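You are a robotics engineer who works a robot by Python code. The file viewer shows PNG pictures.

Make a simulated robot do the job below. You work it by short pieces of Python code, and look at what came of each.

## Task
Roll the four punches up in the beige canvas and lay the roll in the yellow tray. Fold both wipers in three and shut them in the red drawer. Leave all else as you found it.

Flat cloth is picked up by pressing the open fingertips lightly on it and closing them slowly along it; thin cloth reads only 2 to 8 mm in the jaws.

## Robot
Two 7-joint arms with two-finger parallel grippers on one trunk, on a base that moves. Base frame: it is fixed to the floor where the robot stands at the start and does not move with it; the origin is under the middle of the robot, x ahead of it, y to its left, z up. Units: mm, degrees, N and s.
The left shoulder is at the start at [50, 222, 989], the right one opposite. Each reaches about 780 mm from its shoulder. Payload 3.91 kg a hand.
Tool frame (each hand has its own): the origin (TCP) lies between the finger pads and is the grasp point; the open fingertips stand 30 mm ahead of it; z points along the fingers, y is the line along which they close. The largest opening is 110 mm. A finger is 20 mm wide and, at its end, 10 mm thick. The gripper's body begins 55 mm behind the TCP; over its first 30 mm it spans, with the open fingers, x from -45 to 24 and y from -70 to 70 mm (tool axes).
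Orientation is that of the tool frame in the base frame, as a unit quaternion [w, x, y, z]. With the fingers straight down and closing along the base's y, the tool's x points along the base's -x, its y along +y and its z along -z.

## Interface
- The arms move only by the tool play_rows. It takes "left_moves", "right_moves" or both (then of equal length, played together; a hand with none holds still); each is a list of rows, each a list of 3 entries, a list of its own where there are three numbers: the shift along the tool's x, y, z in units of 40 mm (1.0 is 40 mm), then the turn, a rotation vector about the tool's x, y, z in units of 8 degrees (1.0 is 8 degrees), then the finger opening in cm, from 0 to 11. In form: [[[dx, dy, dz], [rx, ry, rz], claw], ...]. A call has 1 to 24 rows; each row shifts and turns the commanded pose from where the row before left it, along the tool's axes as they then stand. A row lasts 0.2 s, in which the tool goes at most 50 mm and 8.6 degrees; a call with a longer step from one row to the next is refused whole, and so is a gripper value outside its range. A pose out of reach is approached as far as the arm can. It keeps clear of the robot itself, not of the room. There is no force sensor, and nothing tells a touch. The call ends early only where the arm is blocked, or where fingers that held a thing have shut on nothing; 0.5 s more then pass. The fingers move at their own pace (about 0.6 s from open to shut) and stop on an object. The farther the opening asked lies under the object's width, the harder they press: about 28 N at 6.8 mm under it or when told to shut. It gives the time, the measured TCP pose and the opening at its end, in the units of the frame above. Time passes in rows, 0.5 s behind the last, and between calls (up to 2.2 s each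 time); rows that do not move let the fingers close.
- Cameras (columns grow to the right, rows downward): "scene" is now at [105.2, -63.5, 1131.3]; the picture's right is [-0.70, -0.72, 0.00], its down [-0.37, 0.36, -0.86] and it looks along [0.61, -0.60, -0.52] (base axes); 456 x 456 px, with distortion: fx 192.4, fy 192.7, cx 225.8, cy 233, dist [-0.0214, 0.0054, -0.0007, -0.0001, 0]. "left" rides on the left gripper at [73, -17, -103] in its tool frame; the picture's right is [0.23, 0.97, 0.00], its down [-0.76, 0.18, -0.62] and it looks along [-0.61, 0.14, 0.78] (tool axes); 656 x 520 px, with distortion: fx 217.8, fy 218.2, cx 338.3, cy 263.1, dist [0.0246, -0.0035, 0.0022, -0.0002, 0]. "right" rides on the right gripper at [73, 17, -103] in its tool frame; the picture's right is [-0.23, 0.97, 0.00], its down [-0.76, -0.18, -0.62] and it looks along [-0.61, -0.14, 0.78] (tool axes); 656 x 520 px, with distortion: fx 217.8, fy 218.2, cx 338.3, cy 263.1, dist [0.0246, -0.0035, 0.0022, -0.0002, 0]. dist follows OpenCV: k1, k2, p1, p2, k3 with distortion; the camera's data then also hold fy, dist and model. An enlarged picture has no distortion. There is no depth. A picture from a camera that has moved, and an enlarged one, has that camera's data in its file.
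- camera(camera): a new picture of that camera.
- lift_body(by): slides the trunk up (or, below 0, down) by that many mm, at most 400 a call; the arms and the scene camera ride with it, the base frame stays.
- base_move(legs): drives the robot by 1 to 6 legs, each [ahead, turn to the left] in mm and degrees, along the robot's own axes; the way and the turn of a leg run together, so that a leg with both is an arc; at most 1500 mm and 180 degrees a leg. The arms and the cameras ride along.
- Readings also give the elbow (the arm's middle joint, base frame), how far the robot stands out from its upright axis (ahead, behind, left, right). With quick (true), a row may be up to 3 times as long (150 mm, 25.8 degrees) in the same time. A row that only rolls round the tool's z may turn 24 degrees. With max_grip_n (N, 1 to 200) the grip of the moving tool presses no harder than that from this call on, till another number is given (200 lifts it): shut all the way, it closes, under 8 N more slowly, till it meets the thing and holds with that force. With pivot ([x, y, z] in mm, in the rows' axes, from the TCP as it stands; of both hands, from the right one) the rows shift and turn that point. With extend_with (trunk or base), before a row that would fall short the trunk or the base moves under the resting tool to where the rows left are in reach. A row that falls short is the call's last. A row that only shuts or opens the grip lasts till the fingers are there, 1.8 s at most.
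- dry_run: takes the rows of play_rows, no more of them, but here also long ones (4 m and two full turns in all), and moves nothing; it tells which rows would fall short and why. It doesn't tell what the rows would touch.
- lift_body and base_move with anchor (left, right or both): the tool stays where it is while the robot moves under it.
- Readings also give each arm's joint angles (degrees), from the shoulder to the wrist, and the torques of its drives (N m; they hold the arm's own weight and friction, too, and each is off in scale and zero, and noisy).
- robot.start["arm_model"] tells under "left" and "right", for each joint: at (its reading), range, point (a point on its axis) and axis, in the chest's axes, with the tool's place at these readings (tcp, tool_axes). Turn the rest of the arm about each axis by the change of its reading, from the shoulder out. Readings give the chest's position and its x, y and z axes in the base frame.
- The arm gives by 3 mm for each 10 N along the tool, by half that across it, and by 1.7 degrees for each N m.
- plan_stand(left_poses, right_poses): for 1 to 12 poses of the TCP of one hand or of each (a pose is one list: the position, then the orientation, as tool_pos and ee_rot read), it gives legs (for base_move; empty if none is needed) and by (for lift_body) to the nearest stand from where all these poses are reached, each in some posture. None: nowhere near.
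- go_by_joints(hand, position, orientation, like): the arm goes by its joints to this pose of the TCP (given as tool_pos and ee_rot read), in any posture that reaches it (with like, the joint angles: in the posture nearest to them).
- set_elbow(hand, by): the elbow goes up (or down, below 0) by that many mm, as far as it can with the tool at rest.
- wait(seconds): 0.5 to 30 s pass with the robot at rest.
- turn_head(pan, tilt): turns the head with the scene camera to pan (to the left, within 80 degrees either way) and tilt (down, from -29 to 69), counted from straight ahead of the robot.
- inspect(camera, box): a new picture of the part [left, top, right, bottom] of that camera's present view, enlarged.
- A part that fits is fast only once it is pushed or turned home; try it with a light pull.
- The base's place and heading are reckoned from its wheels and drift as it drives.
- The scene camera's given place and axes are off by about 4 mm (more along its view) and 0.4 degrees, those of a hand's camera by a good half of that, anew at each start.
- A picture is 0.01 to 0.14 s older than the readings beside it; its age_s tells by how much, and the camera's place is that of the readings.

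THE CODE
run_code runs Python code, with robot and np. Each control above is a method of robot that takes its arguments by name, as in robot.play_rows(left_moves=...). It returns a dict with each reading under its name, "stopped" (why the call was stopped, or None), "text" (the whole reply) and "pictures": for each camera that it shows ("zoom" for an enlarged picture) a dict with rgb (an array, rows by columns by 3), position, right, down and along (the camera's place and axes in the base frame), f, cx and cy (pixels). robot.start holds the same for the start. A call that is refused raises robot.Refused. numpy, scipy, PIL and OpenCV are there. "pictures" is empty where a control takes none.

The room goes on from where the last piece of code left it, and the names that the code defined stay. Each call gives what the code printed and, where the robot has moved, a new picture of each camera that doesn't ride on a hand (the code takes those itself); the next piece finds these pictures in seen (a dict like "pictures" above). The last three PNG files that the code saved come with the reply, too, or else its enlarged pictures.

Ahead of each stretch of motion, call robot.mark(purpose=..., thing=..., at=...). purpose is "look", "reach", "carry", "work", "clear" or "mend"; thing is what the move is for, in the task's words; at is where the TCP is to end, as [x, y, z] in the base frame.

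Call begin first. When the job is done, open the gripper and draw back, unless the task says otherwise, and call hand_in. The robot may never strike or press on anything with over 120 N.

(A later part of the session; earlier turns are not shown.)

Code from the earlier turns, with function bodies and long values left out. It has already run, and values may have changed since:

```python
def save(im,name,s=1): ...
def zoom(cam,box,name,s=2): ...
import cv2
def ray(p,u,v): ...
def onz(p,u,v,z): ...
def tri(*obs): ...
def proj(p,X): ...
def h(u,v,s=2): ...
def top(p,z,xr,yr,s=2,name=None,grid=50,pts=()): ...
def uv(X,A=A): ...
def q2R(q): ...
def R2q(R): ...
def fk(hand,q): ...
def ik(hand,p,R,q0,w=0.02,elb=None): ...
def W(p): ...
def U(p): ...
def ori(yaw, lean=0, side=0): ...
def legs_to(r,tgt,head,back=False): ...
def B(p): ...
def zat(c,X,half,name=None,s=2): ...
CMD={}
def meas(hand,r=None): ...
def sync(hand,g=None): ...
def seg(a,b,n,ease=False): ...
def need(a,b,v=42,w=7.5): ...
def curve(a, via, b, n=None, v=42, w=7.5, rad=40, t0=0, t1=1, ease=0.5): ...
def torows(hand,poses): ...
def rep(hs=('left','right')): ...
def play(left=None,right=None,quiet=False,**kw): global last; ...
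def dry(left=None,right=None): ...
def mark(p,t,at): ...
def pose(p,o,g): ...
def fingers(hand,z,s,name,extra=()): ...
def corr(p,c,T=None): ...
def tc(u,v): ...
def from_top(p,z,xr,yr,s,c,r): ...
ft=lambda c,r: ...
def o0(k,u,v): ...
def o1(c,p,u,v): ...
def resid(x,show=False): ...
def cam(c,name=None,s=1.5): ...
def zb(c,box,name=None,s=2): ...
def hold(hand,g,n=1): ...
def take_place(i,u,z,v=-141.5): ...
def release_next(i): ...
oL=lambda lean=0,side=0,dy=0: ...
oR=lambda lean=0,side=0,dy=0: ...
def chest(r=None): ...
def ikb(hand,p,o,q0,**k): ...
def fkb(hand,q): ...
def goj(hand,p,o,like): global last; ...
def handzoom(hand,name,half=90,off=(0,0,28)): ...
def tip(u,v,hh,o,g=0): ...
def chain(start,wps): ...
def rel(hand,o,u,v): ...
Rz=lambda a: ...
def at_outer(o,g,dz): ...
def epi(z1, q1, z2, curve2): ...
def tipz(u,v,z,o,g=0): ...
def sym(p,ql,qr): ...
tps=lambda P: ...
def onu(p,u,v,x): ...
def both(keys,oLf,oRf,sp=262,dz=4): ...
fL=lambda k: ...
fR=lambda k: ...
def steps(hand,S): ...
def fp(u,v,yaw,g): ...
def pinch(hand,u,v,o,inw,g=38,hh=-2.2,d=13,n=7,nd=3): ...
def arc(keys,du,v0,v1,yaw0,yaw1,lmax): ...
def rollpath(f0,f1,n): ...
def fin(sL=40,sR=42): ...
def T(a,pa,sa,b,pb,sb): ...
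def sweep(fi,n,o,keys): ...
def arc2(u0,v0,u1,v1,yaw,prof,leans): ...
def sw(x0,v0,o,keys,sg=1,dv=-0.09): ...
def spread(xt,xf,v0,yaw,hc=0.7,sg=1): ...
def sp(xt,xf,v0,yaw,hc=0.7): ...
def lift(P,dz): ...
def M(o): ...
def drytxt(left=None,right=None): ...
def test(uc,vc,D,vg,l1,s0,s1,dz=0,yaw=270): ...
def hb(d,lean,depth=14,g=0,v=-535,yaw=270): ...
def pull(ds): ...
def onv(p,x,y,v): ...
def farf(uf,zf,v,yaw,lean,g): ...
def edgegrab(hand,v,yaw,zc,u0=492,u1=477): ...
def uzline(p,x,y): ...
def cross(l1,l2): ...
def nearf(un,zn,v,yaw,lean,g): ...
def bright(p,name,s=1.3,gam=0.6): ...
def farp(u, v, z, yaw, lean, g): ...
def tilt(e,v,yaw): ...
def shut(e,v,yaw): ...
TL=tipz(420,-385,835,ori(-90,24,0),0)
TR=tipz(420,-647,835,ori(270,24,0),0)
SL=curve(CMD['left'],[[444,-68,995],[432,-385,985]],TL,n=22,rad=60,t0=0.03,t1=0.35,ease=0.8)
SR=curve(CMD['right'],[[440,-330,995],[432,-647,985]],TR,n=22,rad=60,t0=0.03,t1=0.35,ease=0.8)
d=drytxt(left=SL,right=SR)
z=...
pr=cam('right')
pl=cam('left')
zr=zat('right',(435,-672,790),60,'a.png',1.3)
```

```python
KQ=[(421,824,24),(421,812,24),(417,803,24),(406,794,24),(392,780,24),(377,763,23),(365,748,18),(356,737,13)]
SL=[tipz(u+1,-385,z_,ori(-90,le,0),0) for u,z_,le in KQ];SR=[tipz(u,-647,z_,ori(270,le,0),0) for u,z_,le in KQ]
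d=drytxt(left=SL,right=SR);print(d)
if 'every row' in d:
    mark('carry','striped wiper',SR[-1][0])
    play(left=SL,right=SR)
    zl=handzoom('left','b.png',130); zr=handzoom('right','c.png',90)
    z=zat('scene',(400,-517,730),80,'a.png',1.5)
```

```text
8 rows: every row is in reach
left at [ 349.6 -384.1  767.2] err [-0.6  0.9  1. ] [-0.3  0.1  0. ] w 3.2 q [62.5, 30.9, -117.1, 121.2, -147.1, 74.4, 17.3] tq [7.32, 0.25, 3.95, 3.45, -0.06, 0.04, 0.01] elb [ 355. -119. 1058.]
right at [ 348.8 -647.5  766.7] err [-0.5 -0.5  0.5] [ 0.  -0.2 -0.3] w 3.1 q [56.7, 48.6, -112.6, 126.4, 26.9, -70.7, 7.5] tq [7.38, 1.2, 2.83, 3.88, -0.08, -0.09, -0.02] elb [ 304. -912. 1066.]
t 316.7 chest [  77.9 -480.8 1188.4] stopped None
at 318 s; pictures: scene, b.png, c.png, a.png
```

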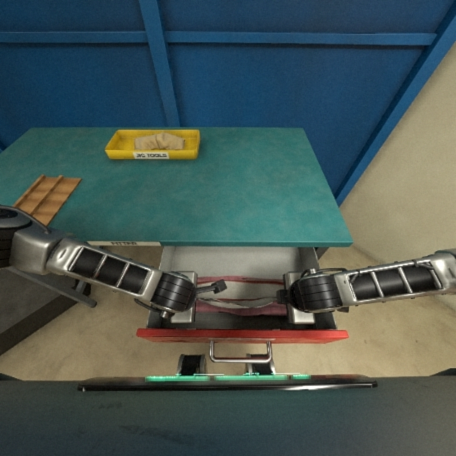

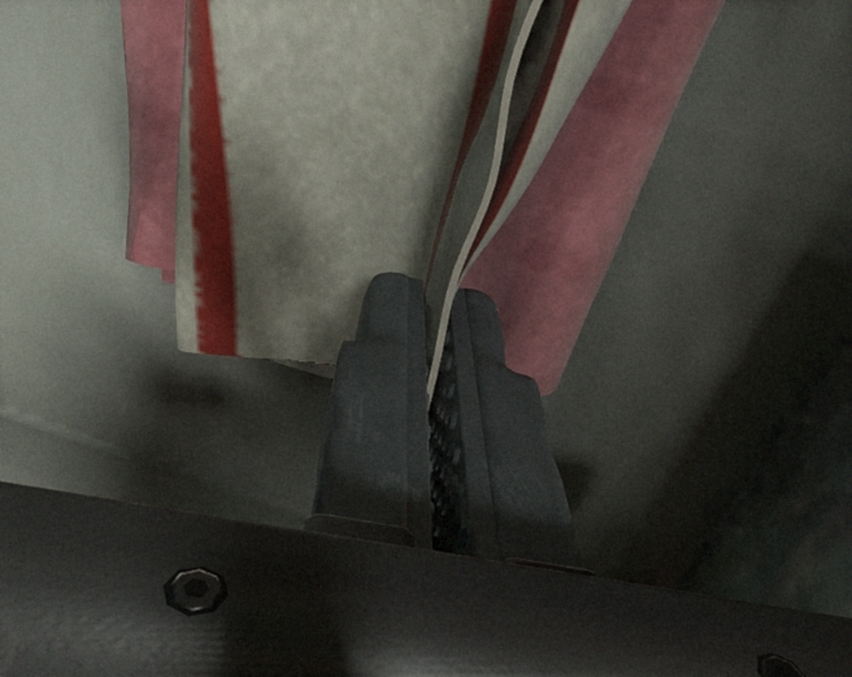

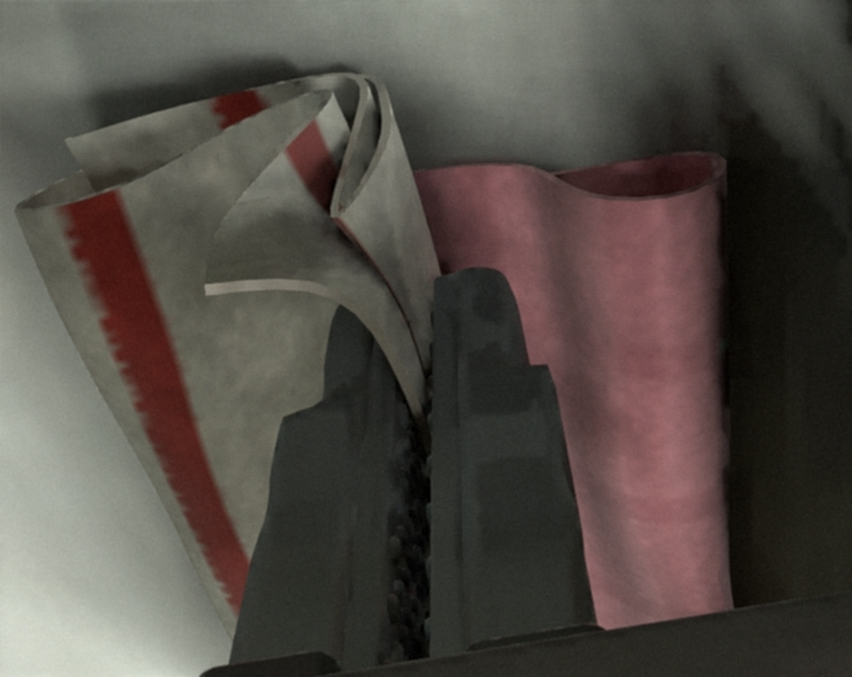

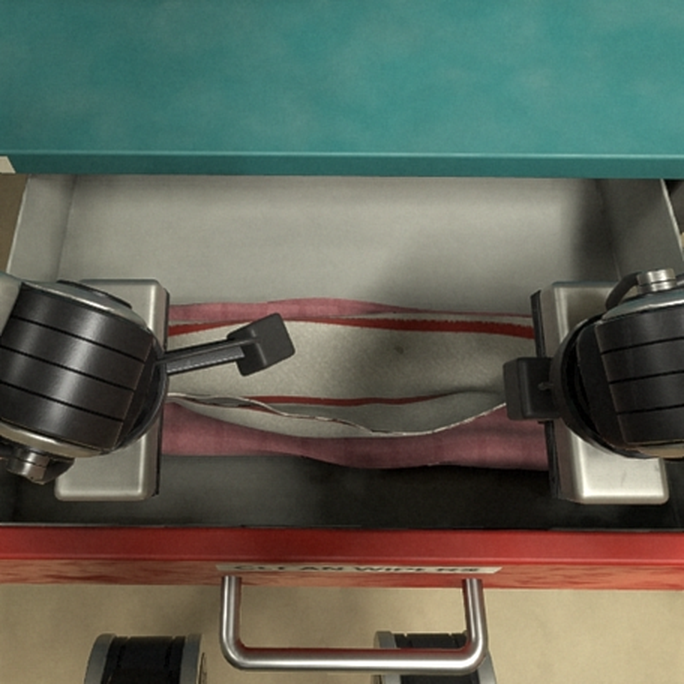

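```python
L2=tipz(336,-385,736,ori(-90,1,0),38);R2=tipz(336,-647,736,ori(270,1,0),38)
SL=chain(CMD['left'],[(L2,4)]);SR=chain(CMD['right'],[(R2,4)])
d=drytxt(left=SL,right=SR);print(d)
if 'every row' in d:
    mark('work','striped wiper',R2[0])
    play(left=SL,right=SR)
    zl=handzoom('left','b.png',130); zr=handzoom('right','c.png',100)
    z=zat('scene',(400,-517,730),80,'a.png',1.5)
```

```text
4 rows: every row is in reach
left at [ 334.8 -385.1  767.2] err [-0.7 -0.1  1.2] [-0.  -0.2 -0.1] w 38.2 q [63.7, 31.1, -114.6, 118.5, -131.5, 71.0, 9.4] tq [7.66, 0.98, 4.21, 3.05, -0.01, 0.04, 0.02] elb [ 358. -118. 1064.]
right at [ 334.9 -647.4  765.9] err [-0.6 -0.4 -0.1] [-0.   0.1  0.1] w 38.1 q [60.7, 47.6, -112.5, 123.4, 45.0, -67.9, -0.3] tq [8.65, 0.9, 3.49, 3.21, 0.08, 0.09, -0.08] elb [ 315. -909. 1077.]
t 319.6 chest [  78.  -481.  1188.5] stopped None
at 320 s; pictures: scene, b.png, c.png, a.png
```

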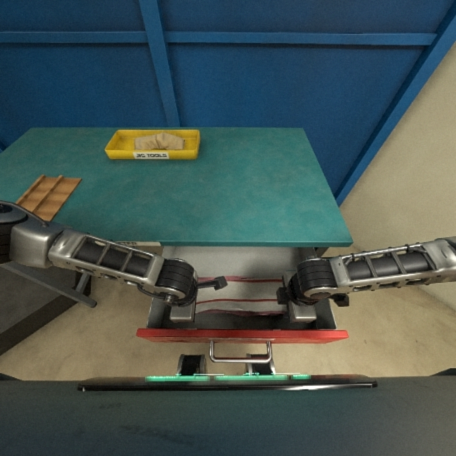

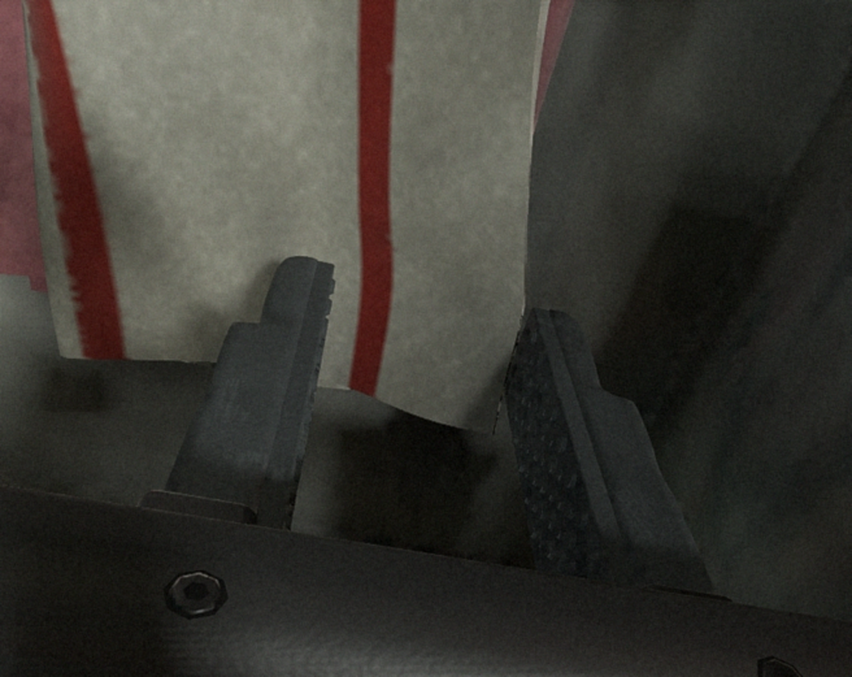

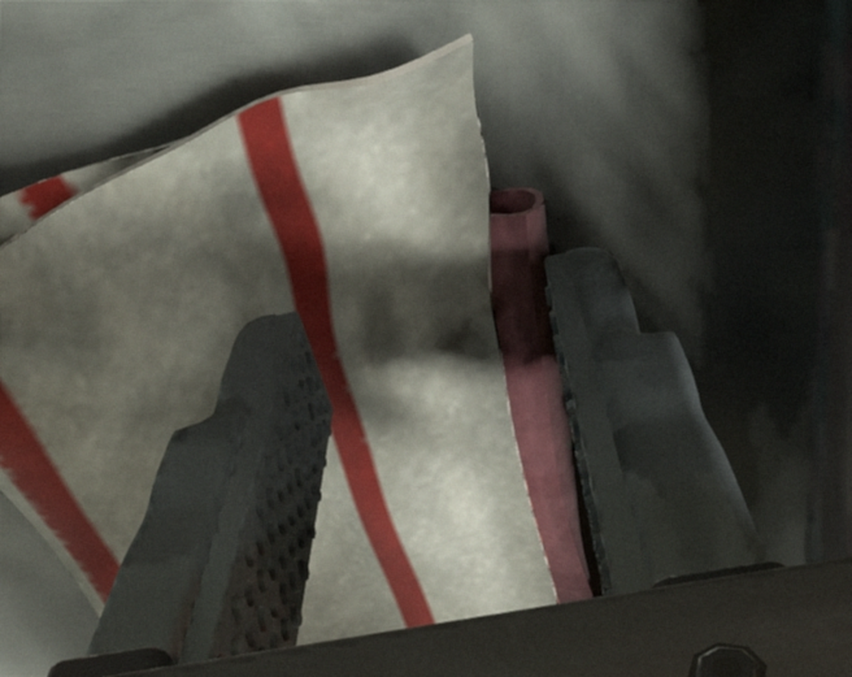

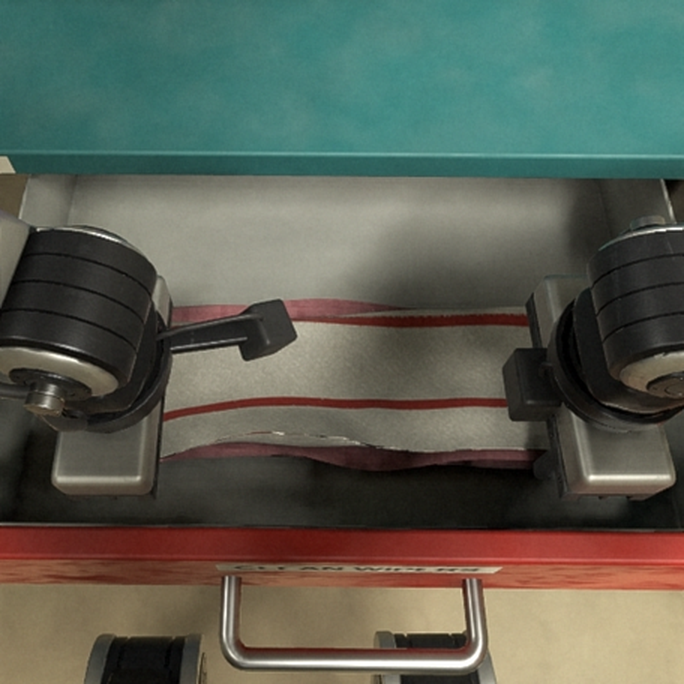

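```python
L3=tipz(375,-265,935,ori(-90,1,0),60);R3=tipz(330,-640,875,ori(270,1,0),44)
SL=[[CMD['left'][0]+[0,0,6],CMD['left'][1],44]]
SL+=curve(SL[0],[[337,-385,920]],L3,n=9,rad=60,ease=0.5)
SR=[[CMD['right'][0]+[0,0,6],CMD['right'][1],44]]
SR+=curve(SR[0],[[336,-647,870]],R3,n=9,rad=30,ease=0.7)
print(steps('left',SL))
d=drytxt(left=SL,right=SR);print(d)
if 'every row' in d:
    mark('clear','striped wiper',R3[0])
    play(left=SL,right=SR)
    pr=cam('right');pl=cam('left');bright(pl,'b.png',1.4); zr=zat('right',(375,-650,730),80,'c.png',1.3)
    z=zat('scene',(400,-517,730),80,'a.png',1.6)
```

```text
[(6.0, 0.0), (19.4, 0.0), (27.1, 0.0), (32.6, 0.0), (35.8, 0.0), (36.6, 0.0), (35.6, 0.0), (32.6, 0.0), (27.1, 0.0), (19.4, 0.0)]
10 rows: every row is in reach
left at [ 372.9 -264.6  965.7] err [-1.6  0.4  0.7] [-0.1 -0.1 -0.2] w 59.3 q [89.2, 65.1, -97.4, 138.4, -97.3, 84.5, -16.9] tq [6.4, 0.11, 4.25, 0.9, -0.05, 0.12, 0.05] elb [ 268.    5. 1184.]
right at [ 328.6 -640.8  904.6] err [-0.9 -0.8 -0.4] [0.  0.  0.1] w 44.0 q [75.5, 52.8, -101.4, 142.7, 65.3, -83.5, 2.7] tq [7.67, 0.16, 3.28, 2.11, -0.03, 0.06, -0.02] elb [ 320. -927. 1136.]
t 322.0 chest [  78.2 -481.  1188.3] stopped None
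at 322 s; pictures: scene, b.png, c.png, a.png
```

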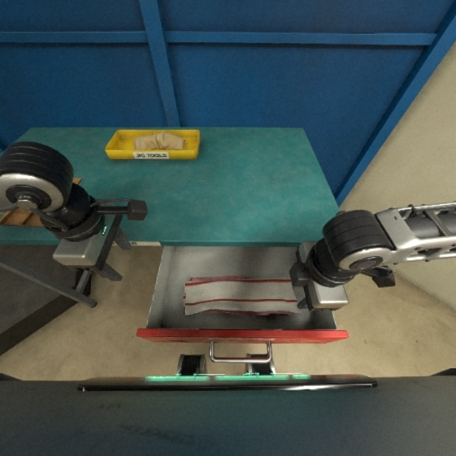

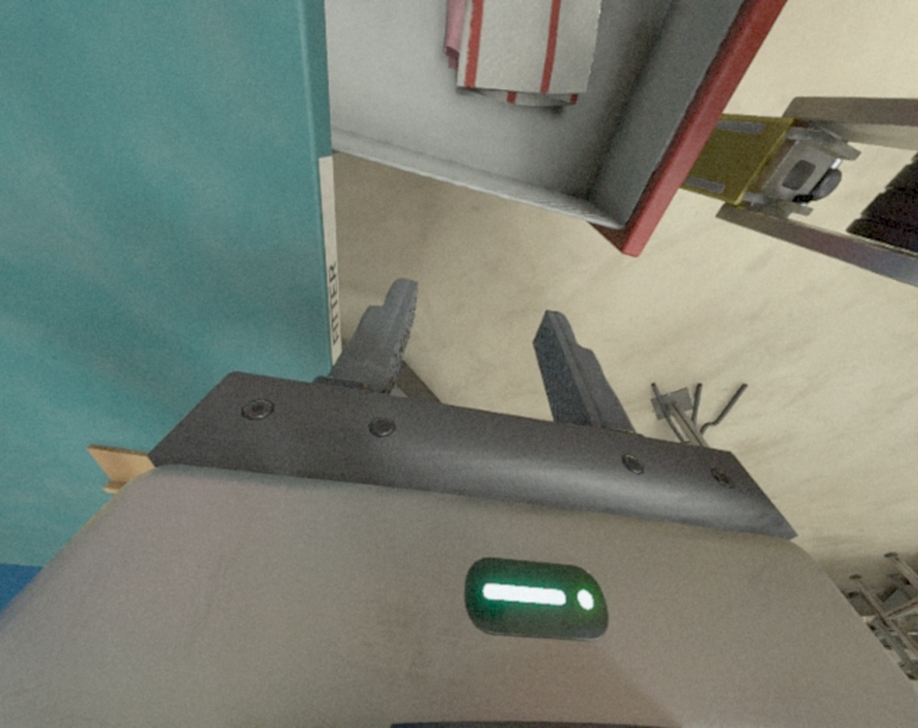

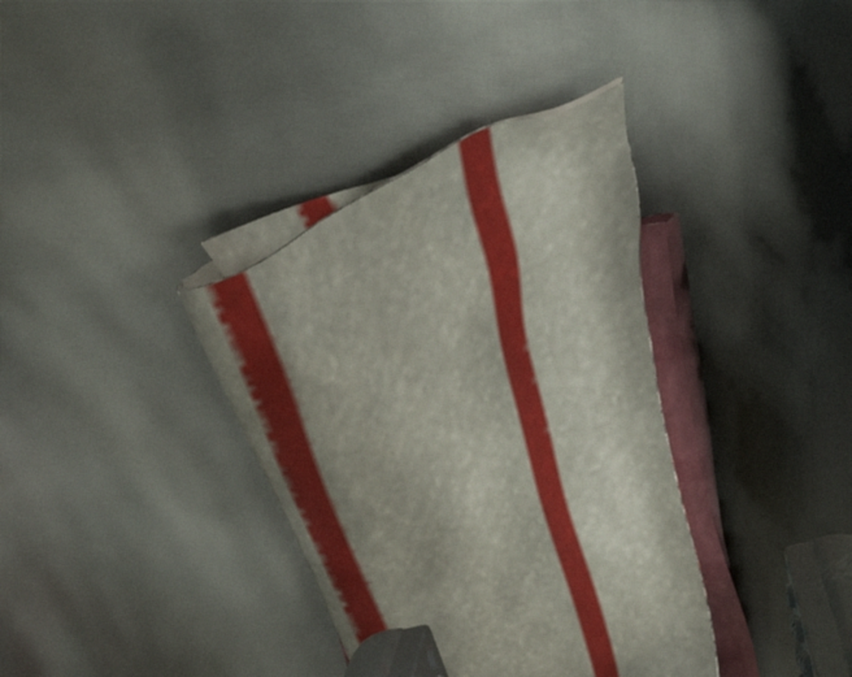

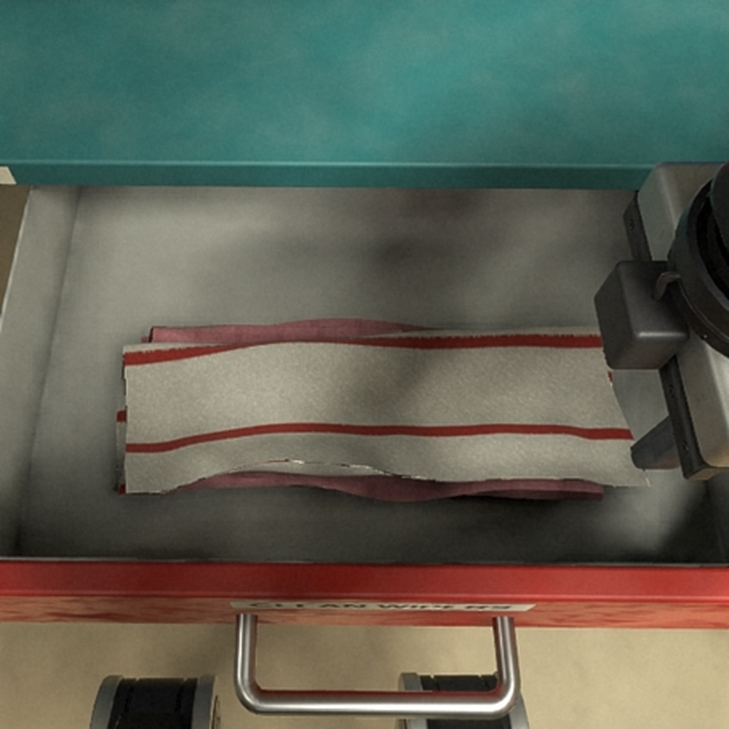

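```python
mark('reach','red drawer',hb(230,10,g=30,v=-533)[0])
last=robot.base_move(legs=[[-49,0]])
print(last['text'][:400])
sync('left',60);sync('right',44);rep()
z=zat('scene',(230,-517,770),60,'a.png',1.5)
zr=zat('right',(215,-540,760),110,'b.png',1.3)
```

```text
time_s: 323.1
left_tool_pos: [297.4, -295.0, 965.8]
left_ee_rot: [0.007, -0.672, 0.741, -0.007]
left_width: 59.3
left_joint angles: [89.2, 64.9, -97.5, 138.4, -97.4, 84.6, -16.7]
left_joint torques: [6.36, -0.11, 4.48, 0.68, 0.04, 0.05, 0.03]
left_elbow: [219.1, -18.0, 1184.0]
right_tool_pos: [217.4, -665.1, 904.6]
right_ee_rot: [0.005, -0.673, 0.74, -0.006]
right_width: 44.0
right_joint angles: [
left at [ 324.3 -265.1  965.8] err [0. 0. 0.] [0. 0. 0.] w 59.3 q [89.2, 64.9, -97.5, 138.4, -97.4, 84.6, -16.7] tq [6.36, -0.11, 4.48, 0.68, 0.04, 0.05, 0.03] elb [ 220.    3. 1184.]
right at [ 280.1 -641.2  904.6] err [0. 0. 0.] [0. 0. 0.] w 44.0 q [75.5, 52.8, -101.4, 142.6, 65.4, -83.5, 2.6] tq [7.98, 0.87, 3.5, 1.98, 0.06, 0.02, -0.01] elb [ 272. -927. 1136.]
t 323.1 chest [  29.4 -481.5 1188.3] stopped None
at 323 s; pictures: scene, a.png, b.png
```

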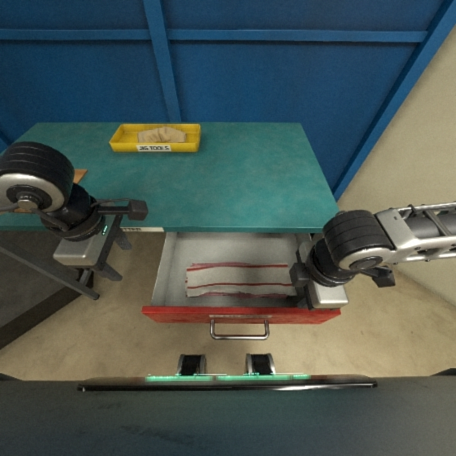

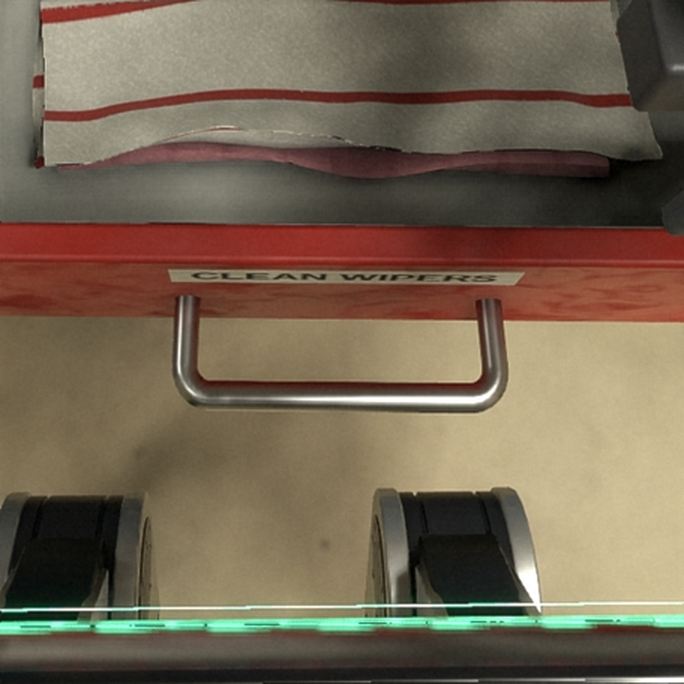

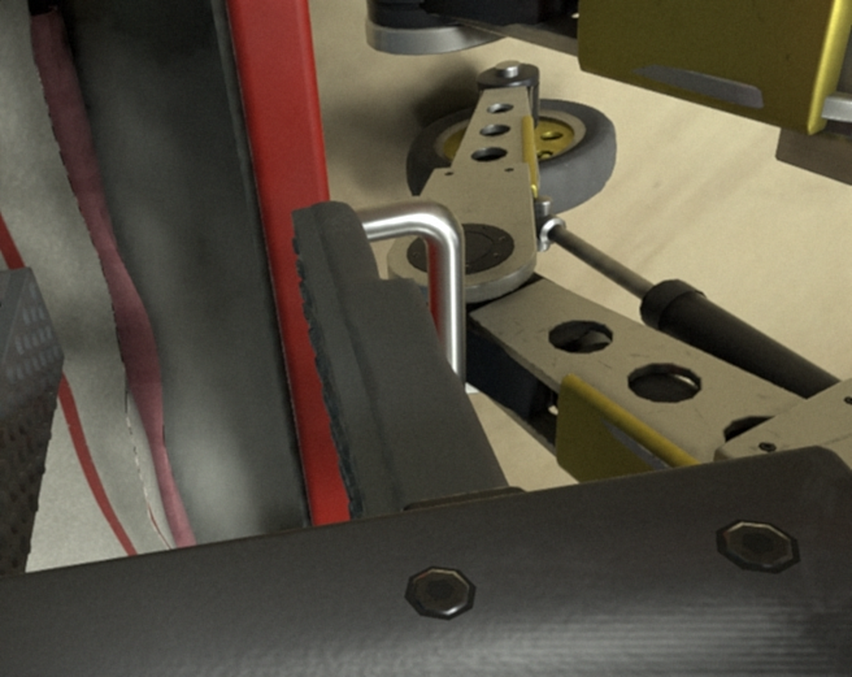

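```python
for px in [(220,394),(340,396),(460,397),(186,330),(490,330)]: print('scene',px,onz(z,*h(*px,1.5),758).round(1))
for px in [(449,260),(450,340),(390,222)]: print('hand',px,onz(zr,*h(*px,1.3),758).round(1))
G=hb(230,10,g=30,v=-533)
A=tipz(212,-533,815,ori(270,3,0),30)
SR=curve(CMD['right'],[[212,-540,895]],A,n=7,rad=40,t0=0,t1=0.8,ease=0.4)
SR+=[tipz(212,-533,790,ori(270,5,0),30),tipz(211.5,-533,766,ori(270,7.5,0),30),tipz(211,-533,751,ori(270,9.5,0),30),G]
for P in SR: print(tps(P).round(),end=' ')
print(steps('right',SR))
print(drytxt(right=SR+pull([200,160,120,80,40,0])))
```

```text
scene (220, 394) [ 209.2 -462.1  758. ]
scene (340, 396) [ 208.4 -515.2  758. ]
scene (460, 397) [ 208.  -568.2  758. ]
scene (186, 330) [ 235.1 -446.   758. ]
scene (490, 330) [ 235.  -584.8  758. ]
hand (449, 260) [ 207.1 -567.4  758. ]
hand (450, 340) [ 207.6 -536.3  758. ]
hand (390, 222) [ 224.6 -584.8  758. ]
[ 271. -627.  873.] [ 258. -608.  871.] [ 244. -586.  869.] [ 229. -563.  866.] [ 217. -544.  853.] [ 213. -536.  832.] [ 212. -533.  815.] [ 212. -533.  790.] [ 212. -533.  766.] [ 211. -533.  751.] [ 211. -533.  744.] [(17.5, 0.3), (23.1, 0.4), (26.5, 0.4), (27.6, 0.5), (26.1, 0.4), (22.8, 0.1), (17.5, 0.0), (25.1, 2.0), (24.2, 2.5), (15.2, 2.0), (6.9, 0.5)]
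17 rows: every row is in reach
at 323 s; pictures: scene
```

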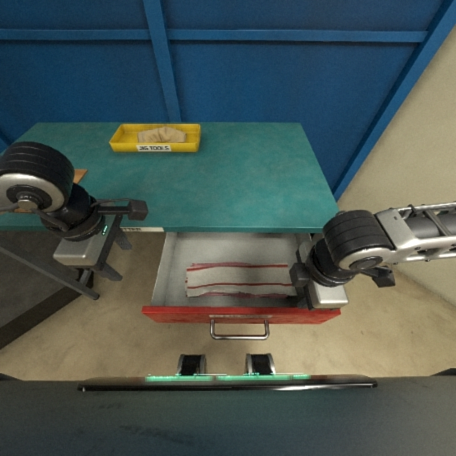

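```python
G0=[G[0],G[1],0]
mark('reach','red drawer',G[0])
play(right=SR+[G0])
zr=handzoom('right','a.png',110)
```

```text
right at [ 205.4 -532.7  773.6] err [-0.   0.3 -0.2] [ 0.3 -0.3 -0.1] w 11.7 q [54.9, 18.6, -120.6, 126.9, 29.2, -87.7, 33.0] tq [6.96, -1.65, 2.63, 4.22, 0.06, 0.04, -0.02] elb [ 311. -780. 1014.]
t 326.2 chest [  29.6 -481.5 1187.8] stopped None
at 326 s; pictures: scene, a.png
```

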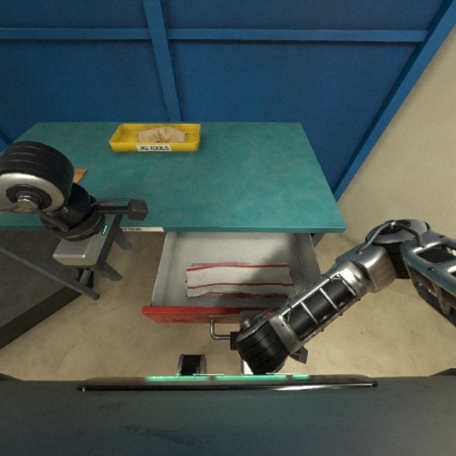

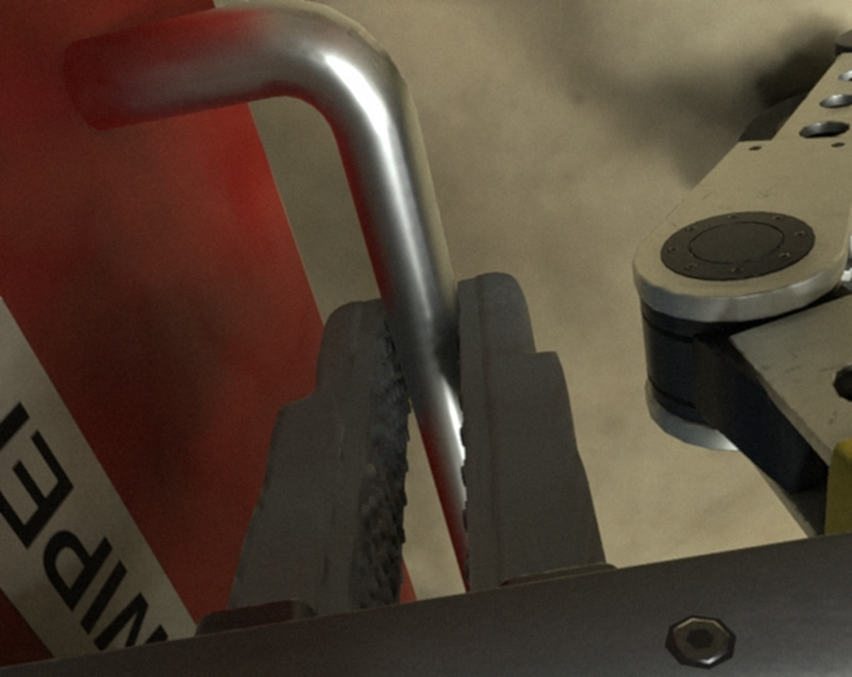

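```python
n=14
ds=[230-231.5*(3*(i/n)**2-2*(i/n)**3) for i in range(1,n+1)]
SR=pull(ds)
d=drytxt(right=SR);print(d,np.round(ds))
if 'every row' in d:
    mark('work','red drawer',SR[-1][0])
    play(right=SR)
    zr=handzoom('right','a.png',130)
    pl=cam('left');bright(pl,'b.png',1.4)
    z=zat('scene',(470,-517,790),70,'c.png',1.5)
```

```text
14 rows: every row is in reach [227. 217. 203. 184. 163. 139. 114.  90.  66.  44.  26.  11.   2.  -2.]
right at [ 433.  -534.9  772.6] err [-0.2  0.1 -0. ] [0.1 0.1 0. ] w 11.7 q [68.2, 21.5, -113.4, 101.2, 35.5, -67.9, 11.4] tq [12.95, -1.09, 5.26, 0.83, -1.06, -0.07, -0.03] elb [ 343. -793. 1075.]
t 329.2 chest [  29.6 -481.5 1188. ] stopped None
at 329 s; pictures: scene, a.png, b.png, c.png
```

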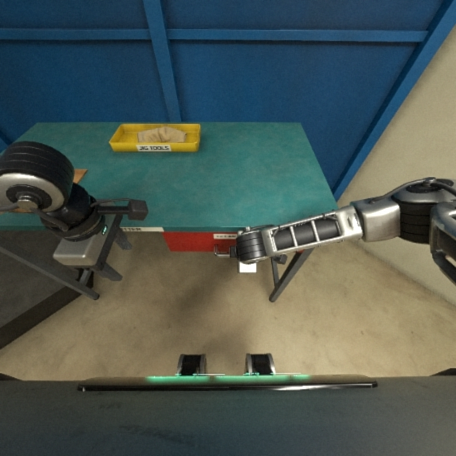

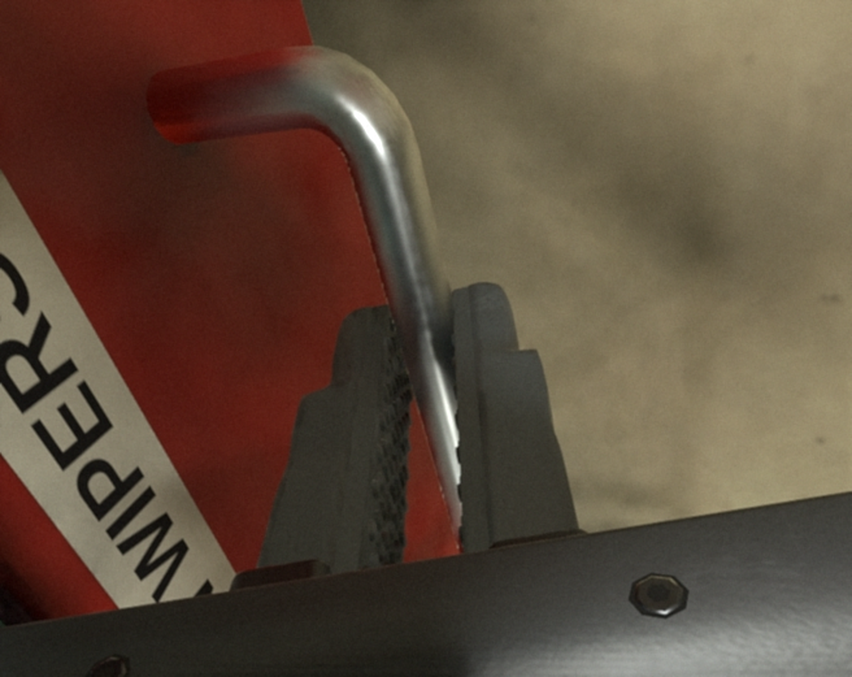

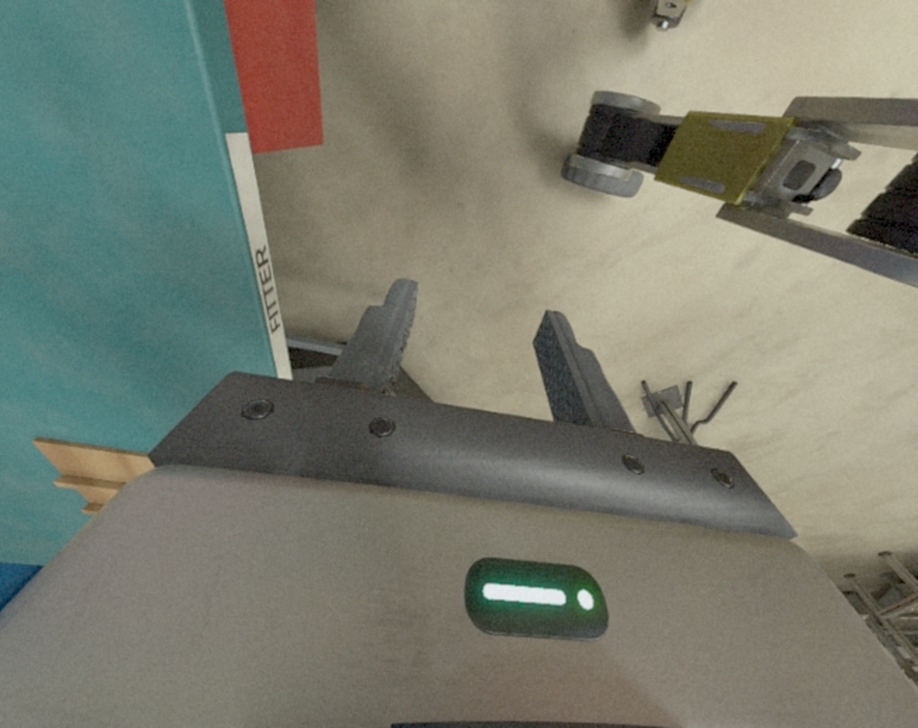

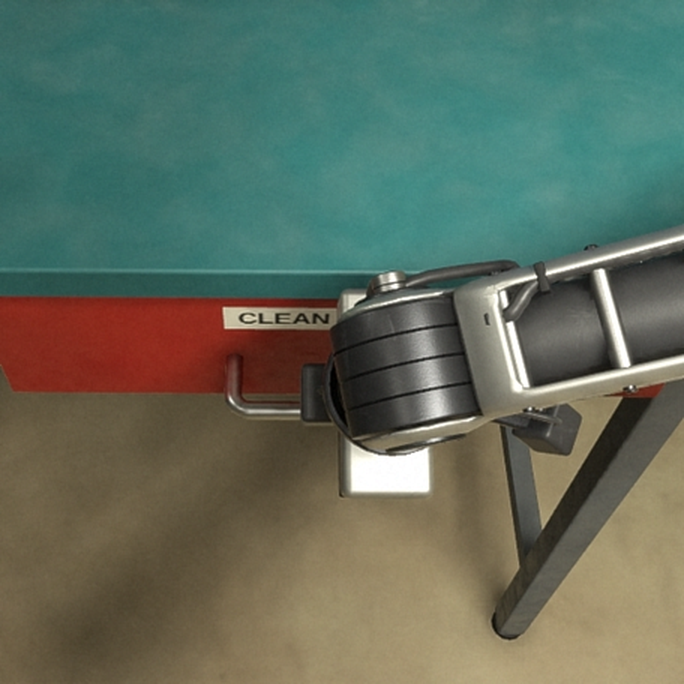

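```python
mark('work','red drawer',pull([-4.5])[0][0])
play(right=pull([-3,-4.5]))
```

```text
right at [ 433.  -534.9  772.6] err [-3.2  0.2 -0. ] [0.1 0.1 0. ] w 11.7 q [68.2, 21.5, -113.4, 101.1, 35.6, -67.8, 11.3] tq [14.76, -0.6, 6.56, -0.66, -1.5, 0.02, -0.1] elb [ 343. -793. 1075.]
t 329.8 chest [  28.8 -481.6 1188. ] stopped None
at 330 s; pictures: scene
```

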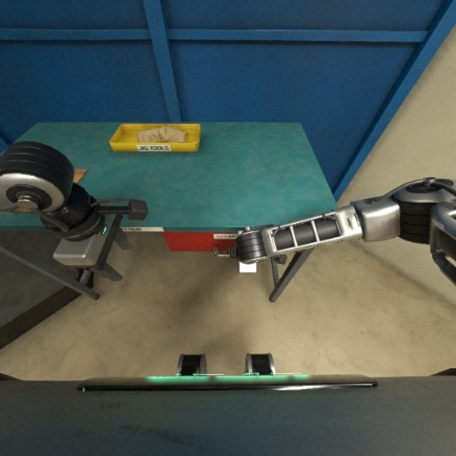

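```python
A=hb(-1.2,24,g=0,v=-535);A2=hb(-1.2,24,g=30,v=-535)
Bk=hb(-1.2,24,depth=-18,g=30,v=-535)
E=tipz(335,-660,880,ori(270,12,0),60)
SR=[A,A2]+chain(A2,[(Bk,2)])+curve(Bk,[hb(-1.2,24,depth=-70,v=-535)[0]],E,n=7,rad=40,t0=0.15,t1=1,ease=0.4)
print(steps('right',SR))
d=drytxt(right=SR);print(d)
if 'every row' in d:
    mark('clear','red drawer',E[0])
    play(right=SR)
    z=zat('scene',(470,-517,790),80,'a.png',1.5)
    for nm in ['b.png']:
        zt=zat('scene',(820,-190,890),42,nm,1.7)
    ps=cam('scene','c.png',1.8)
```

```text
[(3.3, 0.0), (0.0, 0.0), (16.0, 0.0), (16.0, 0.0), (21.7, 0.0), (28.5, 1.4), (32.7, 2.3), (34.4, 2.4), (32.9, 2.3), (28.7, 2.0), (21.7, 1.5)]
11 rows: every row is in reach
right at [ 330.3 -660.6  909.9] err [ 1.6 -0.6  0.6] [ 0.3 -0.1  0.2] w 59.7 q [85.7, 56.5, -111.0, 141.1, 56.6, -76.4, 0.8] tq [8.69, 0.58, 4.27, 1.67, -0.1, 0.12, -0.06] elb [ 262. -939. 1168.]
t 333.3 chest [  29.5 -481.5 1189. ] stopped None
at 333 s; pictures: scene, a.png, b.png, c.png
```

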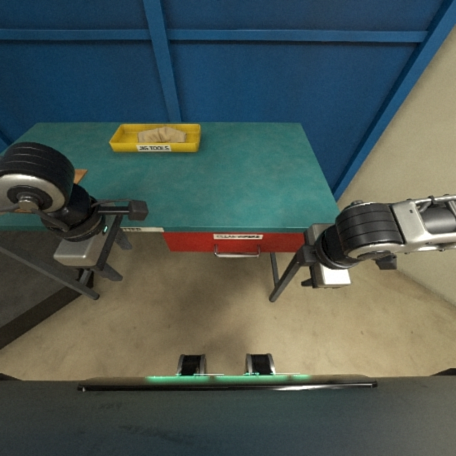

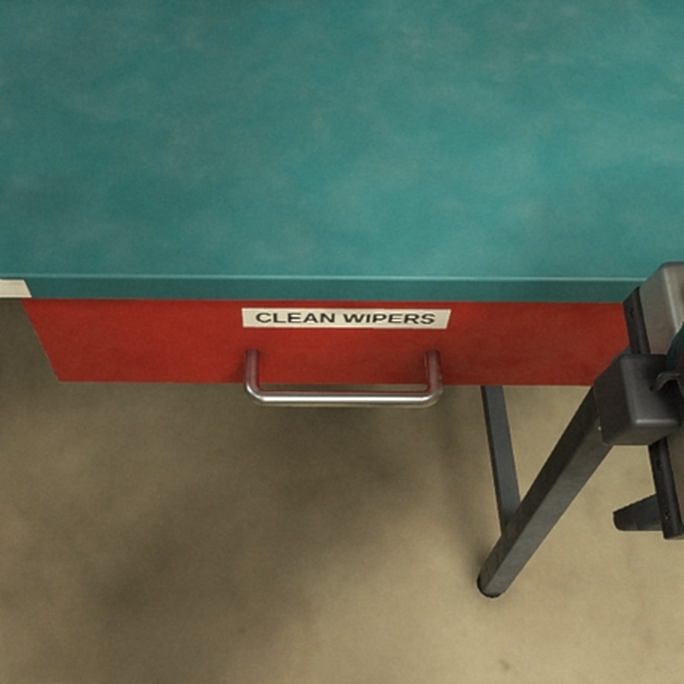

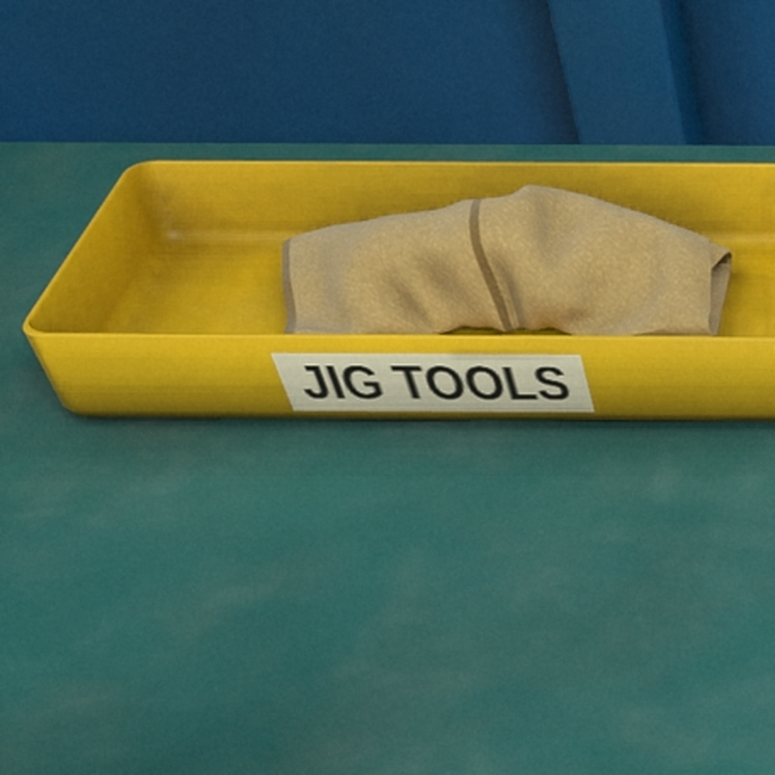

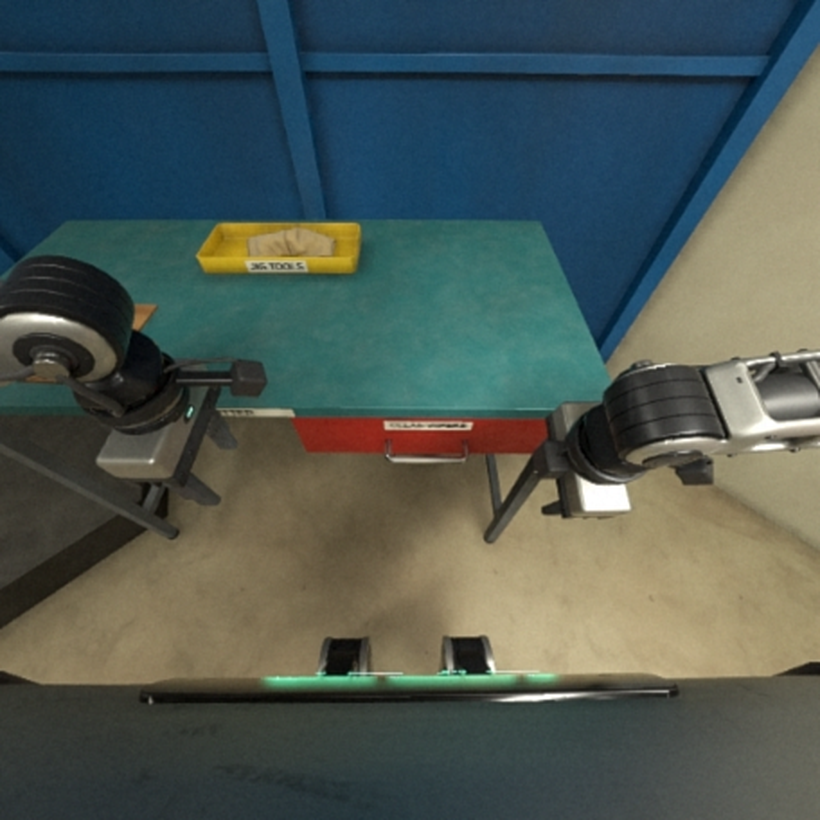

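```python
z=zat('scene',(440,-517,758),35,'a.png',1.5)
im=z['rgb'].astype(float)
for v in (-480,-517,-555):
    us=np.arange(420,460,0.25); P=np.stack([us,np.full_like(us,v),np.full_like(us,758.)],-1)
    uv=proj(z,P).astype(np.float32)
    val=cv2.remap(z['rgb'],uv[None,:,0].copy(),uv[None,:,1].copy(),cv2.INTER_LINEAR)[0].astype(float)
    print(v,'brightest at u',us[val.min(1).argmax()])
print(proj(z,np.array([439.5,-517,758.]))*1.5)
print(last['left_width'],last['right_width'])
```

```text
-480 brightest at u 438.25
-517 brightest at u 438.25
-555 brightest at u 438.0
[344.29173539 343.10125282]
59.3 59.7
at 333 s; pictures: a.png
```

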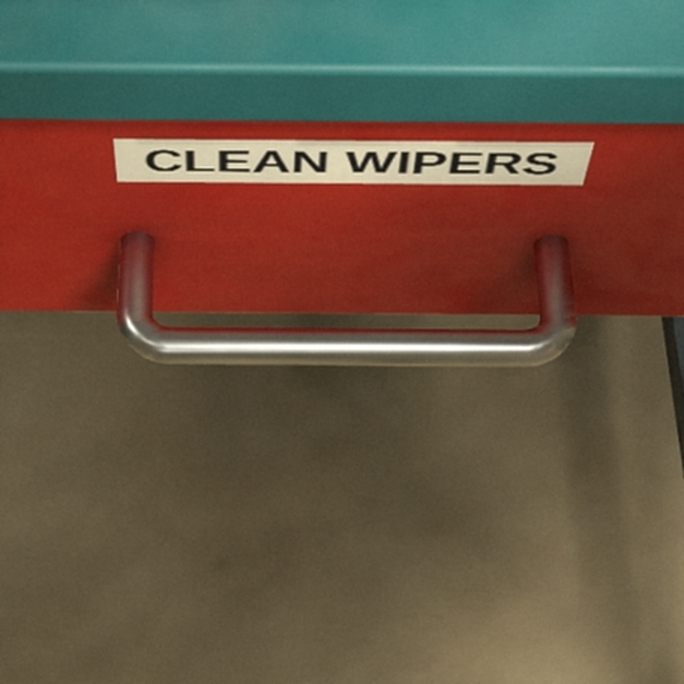

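Request:
hand_in()

```text
Handed in.
```

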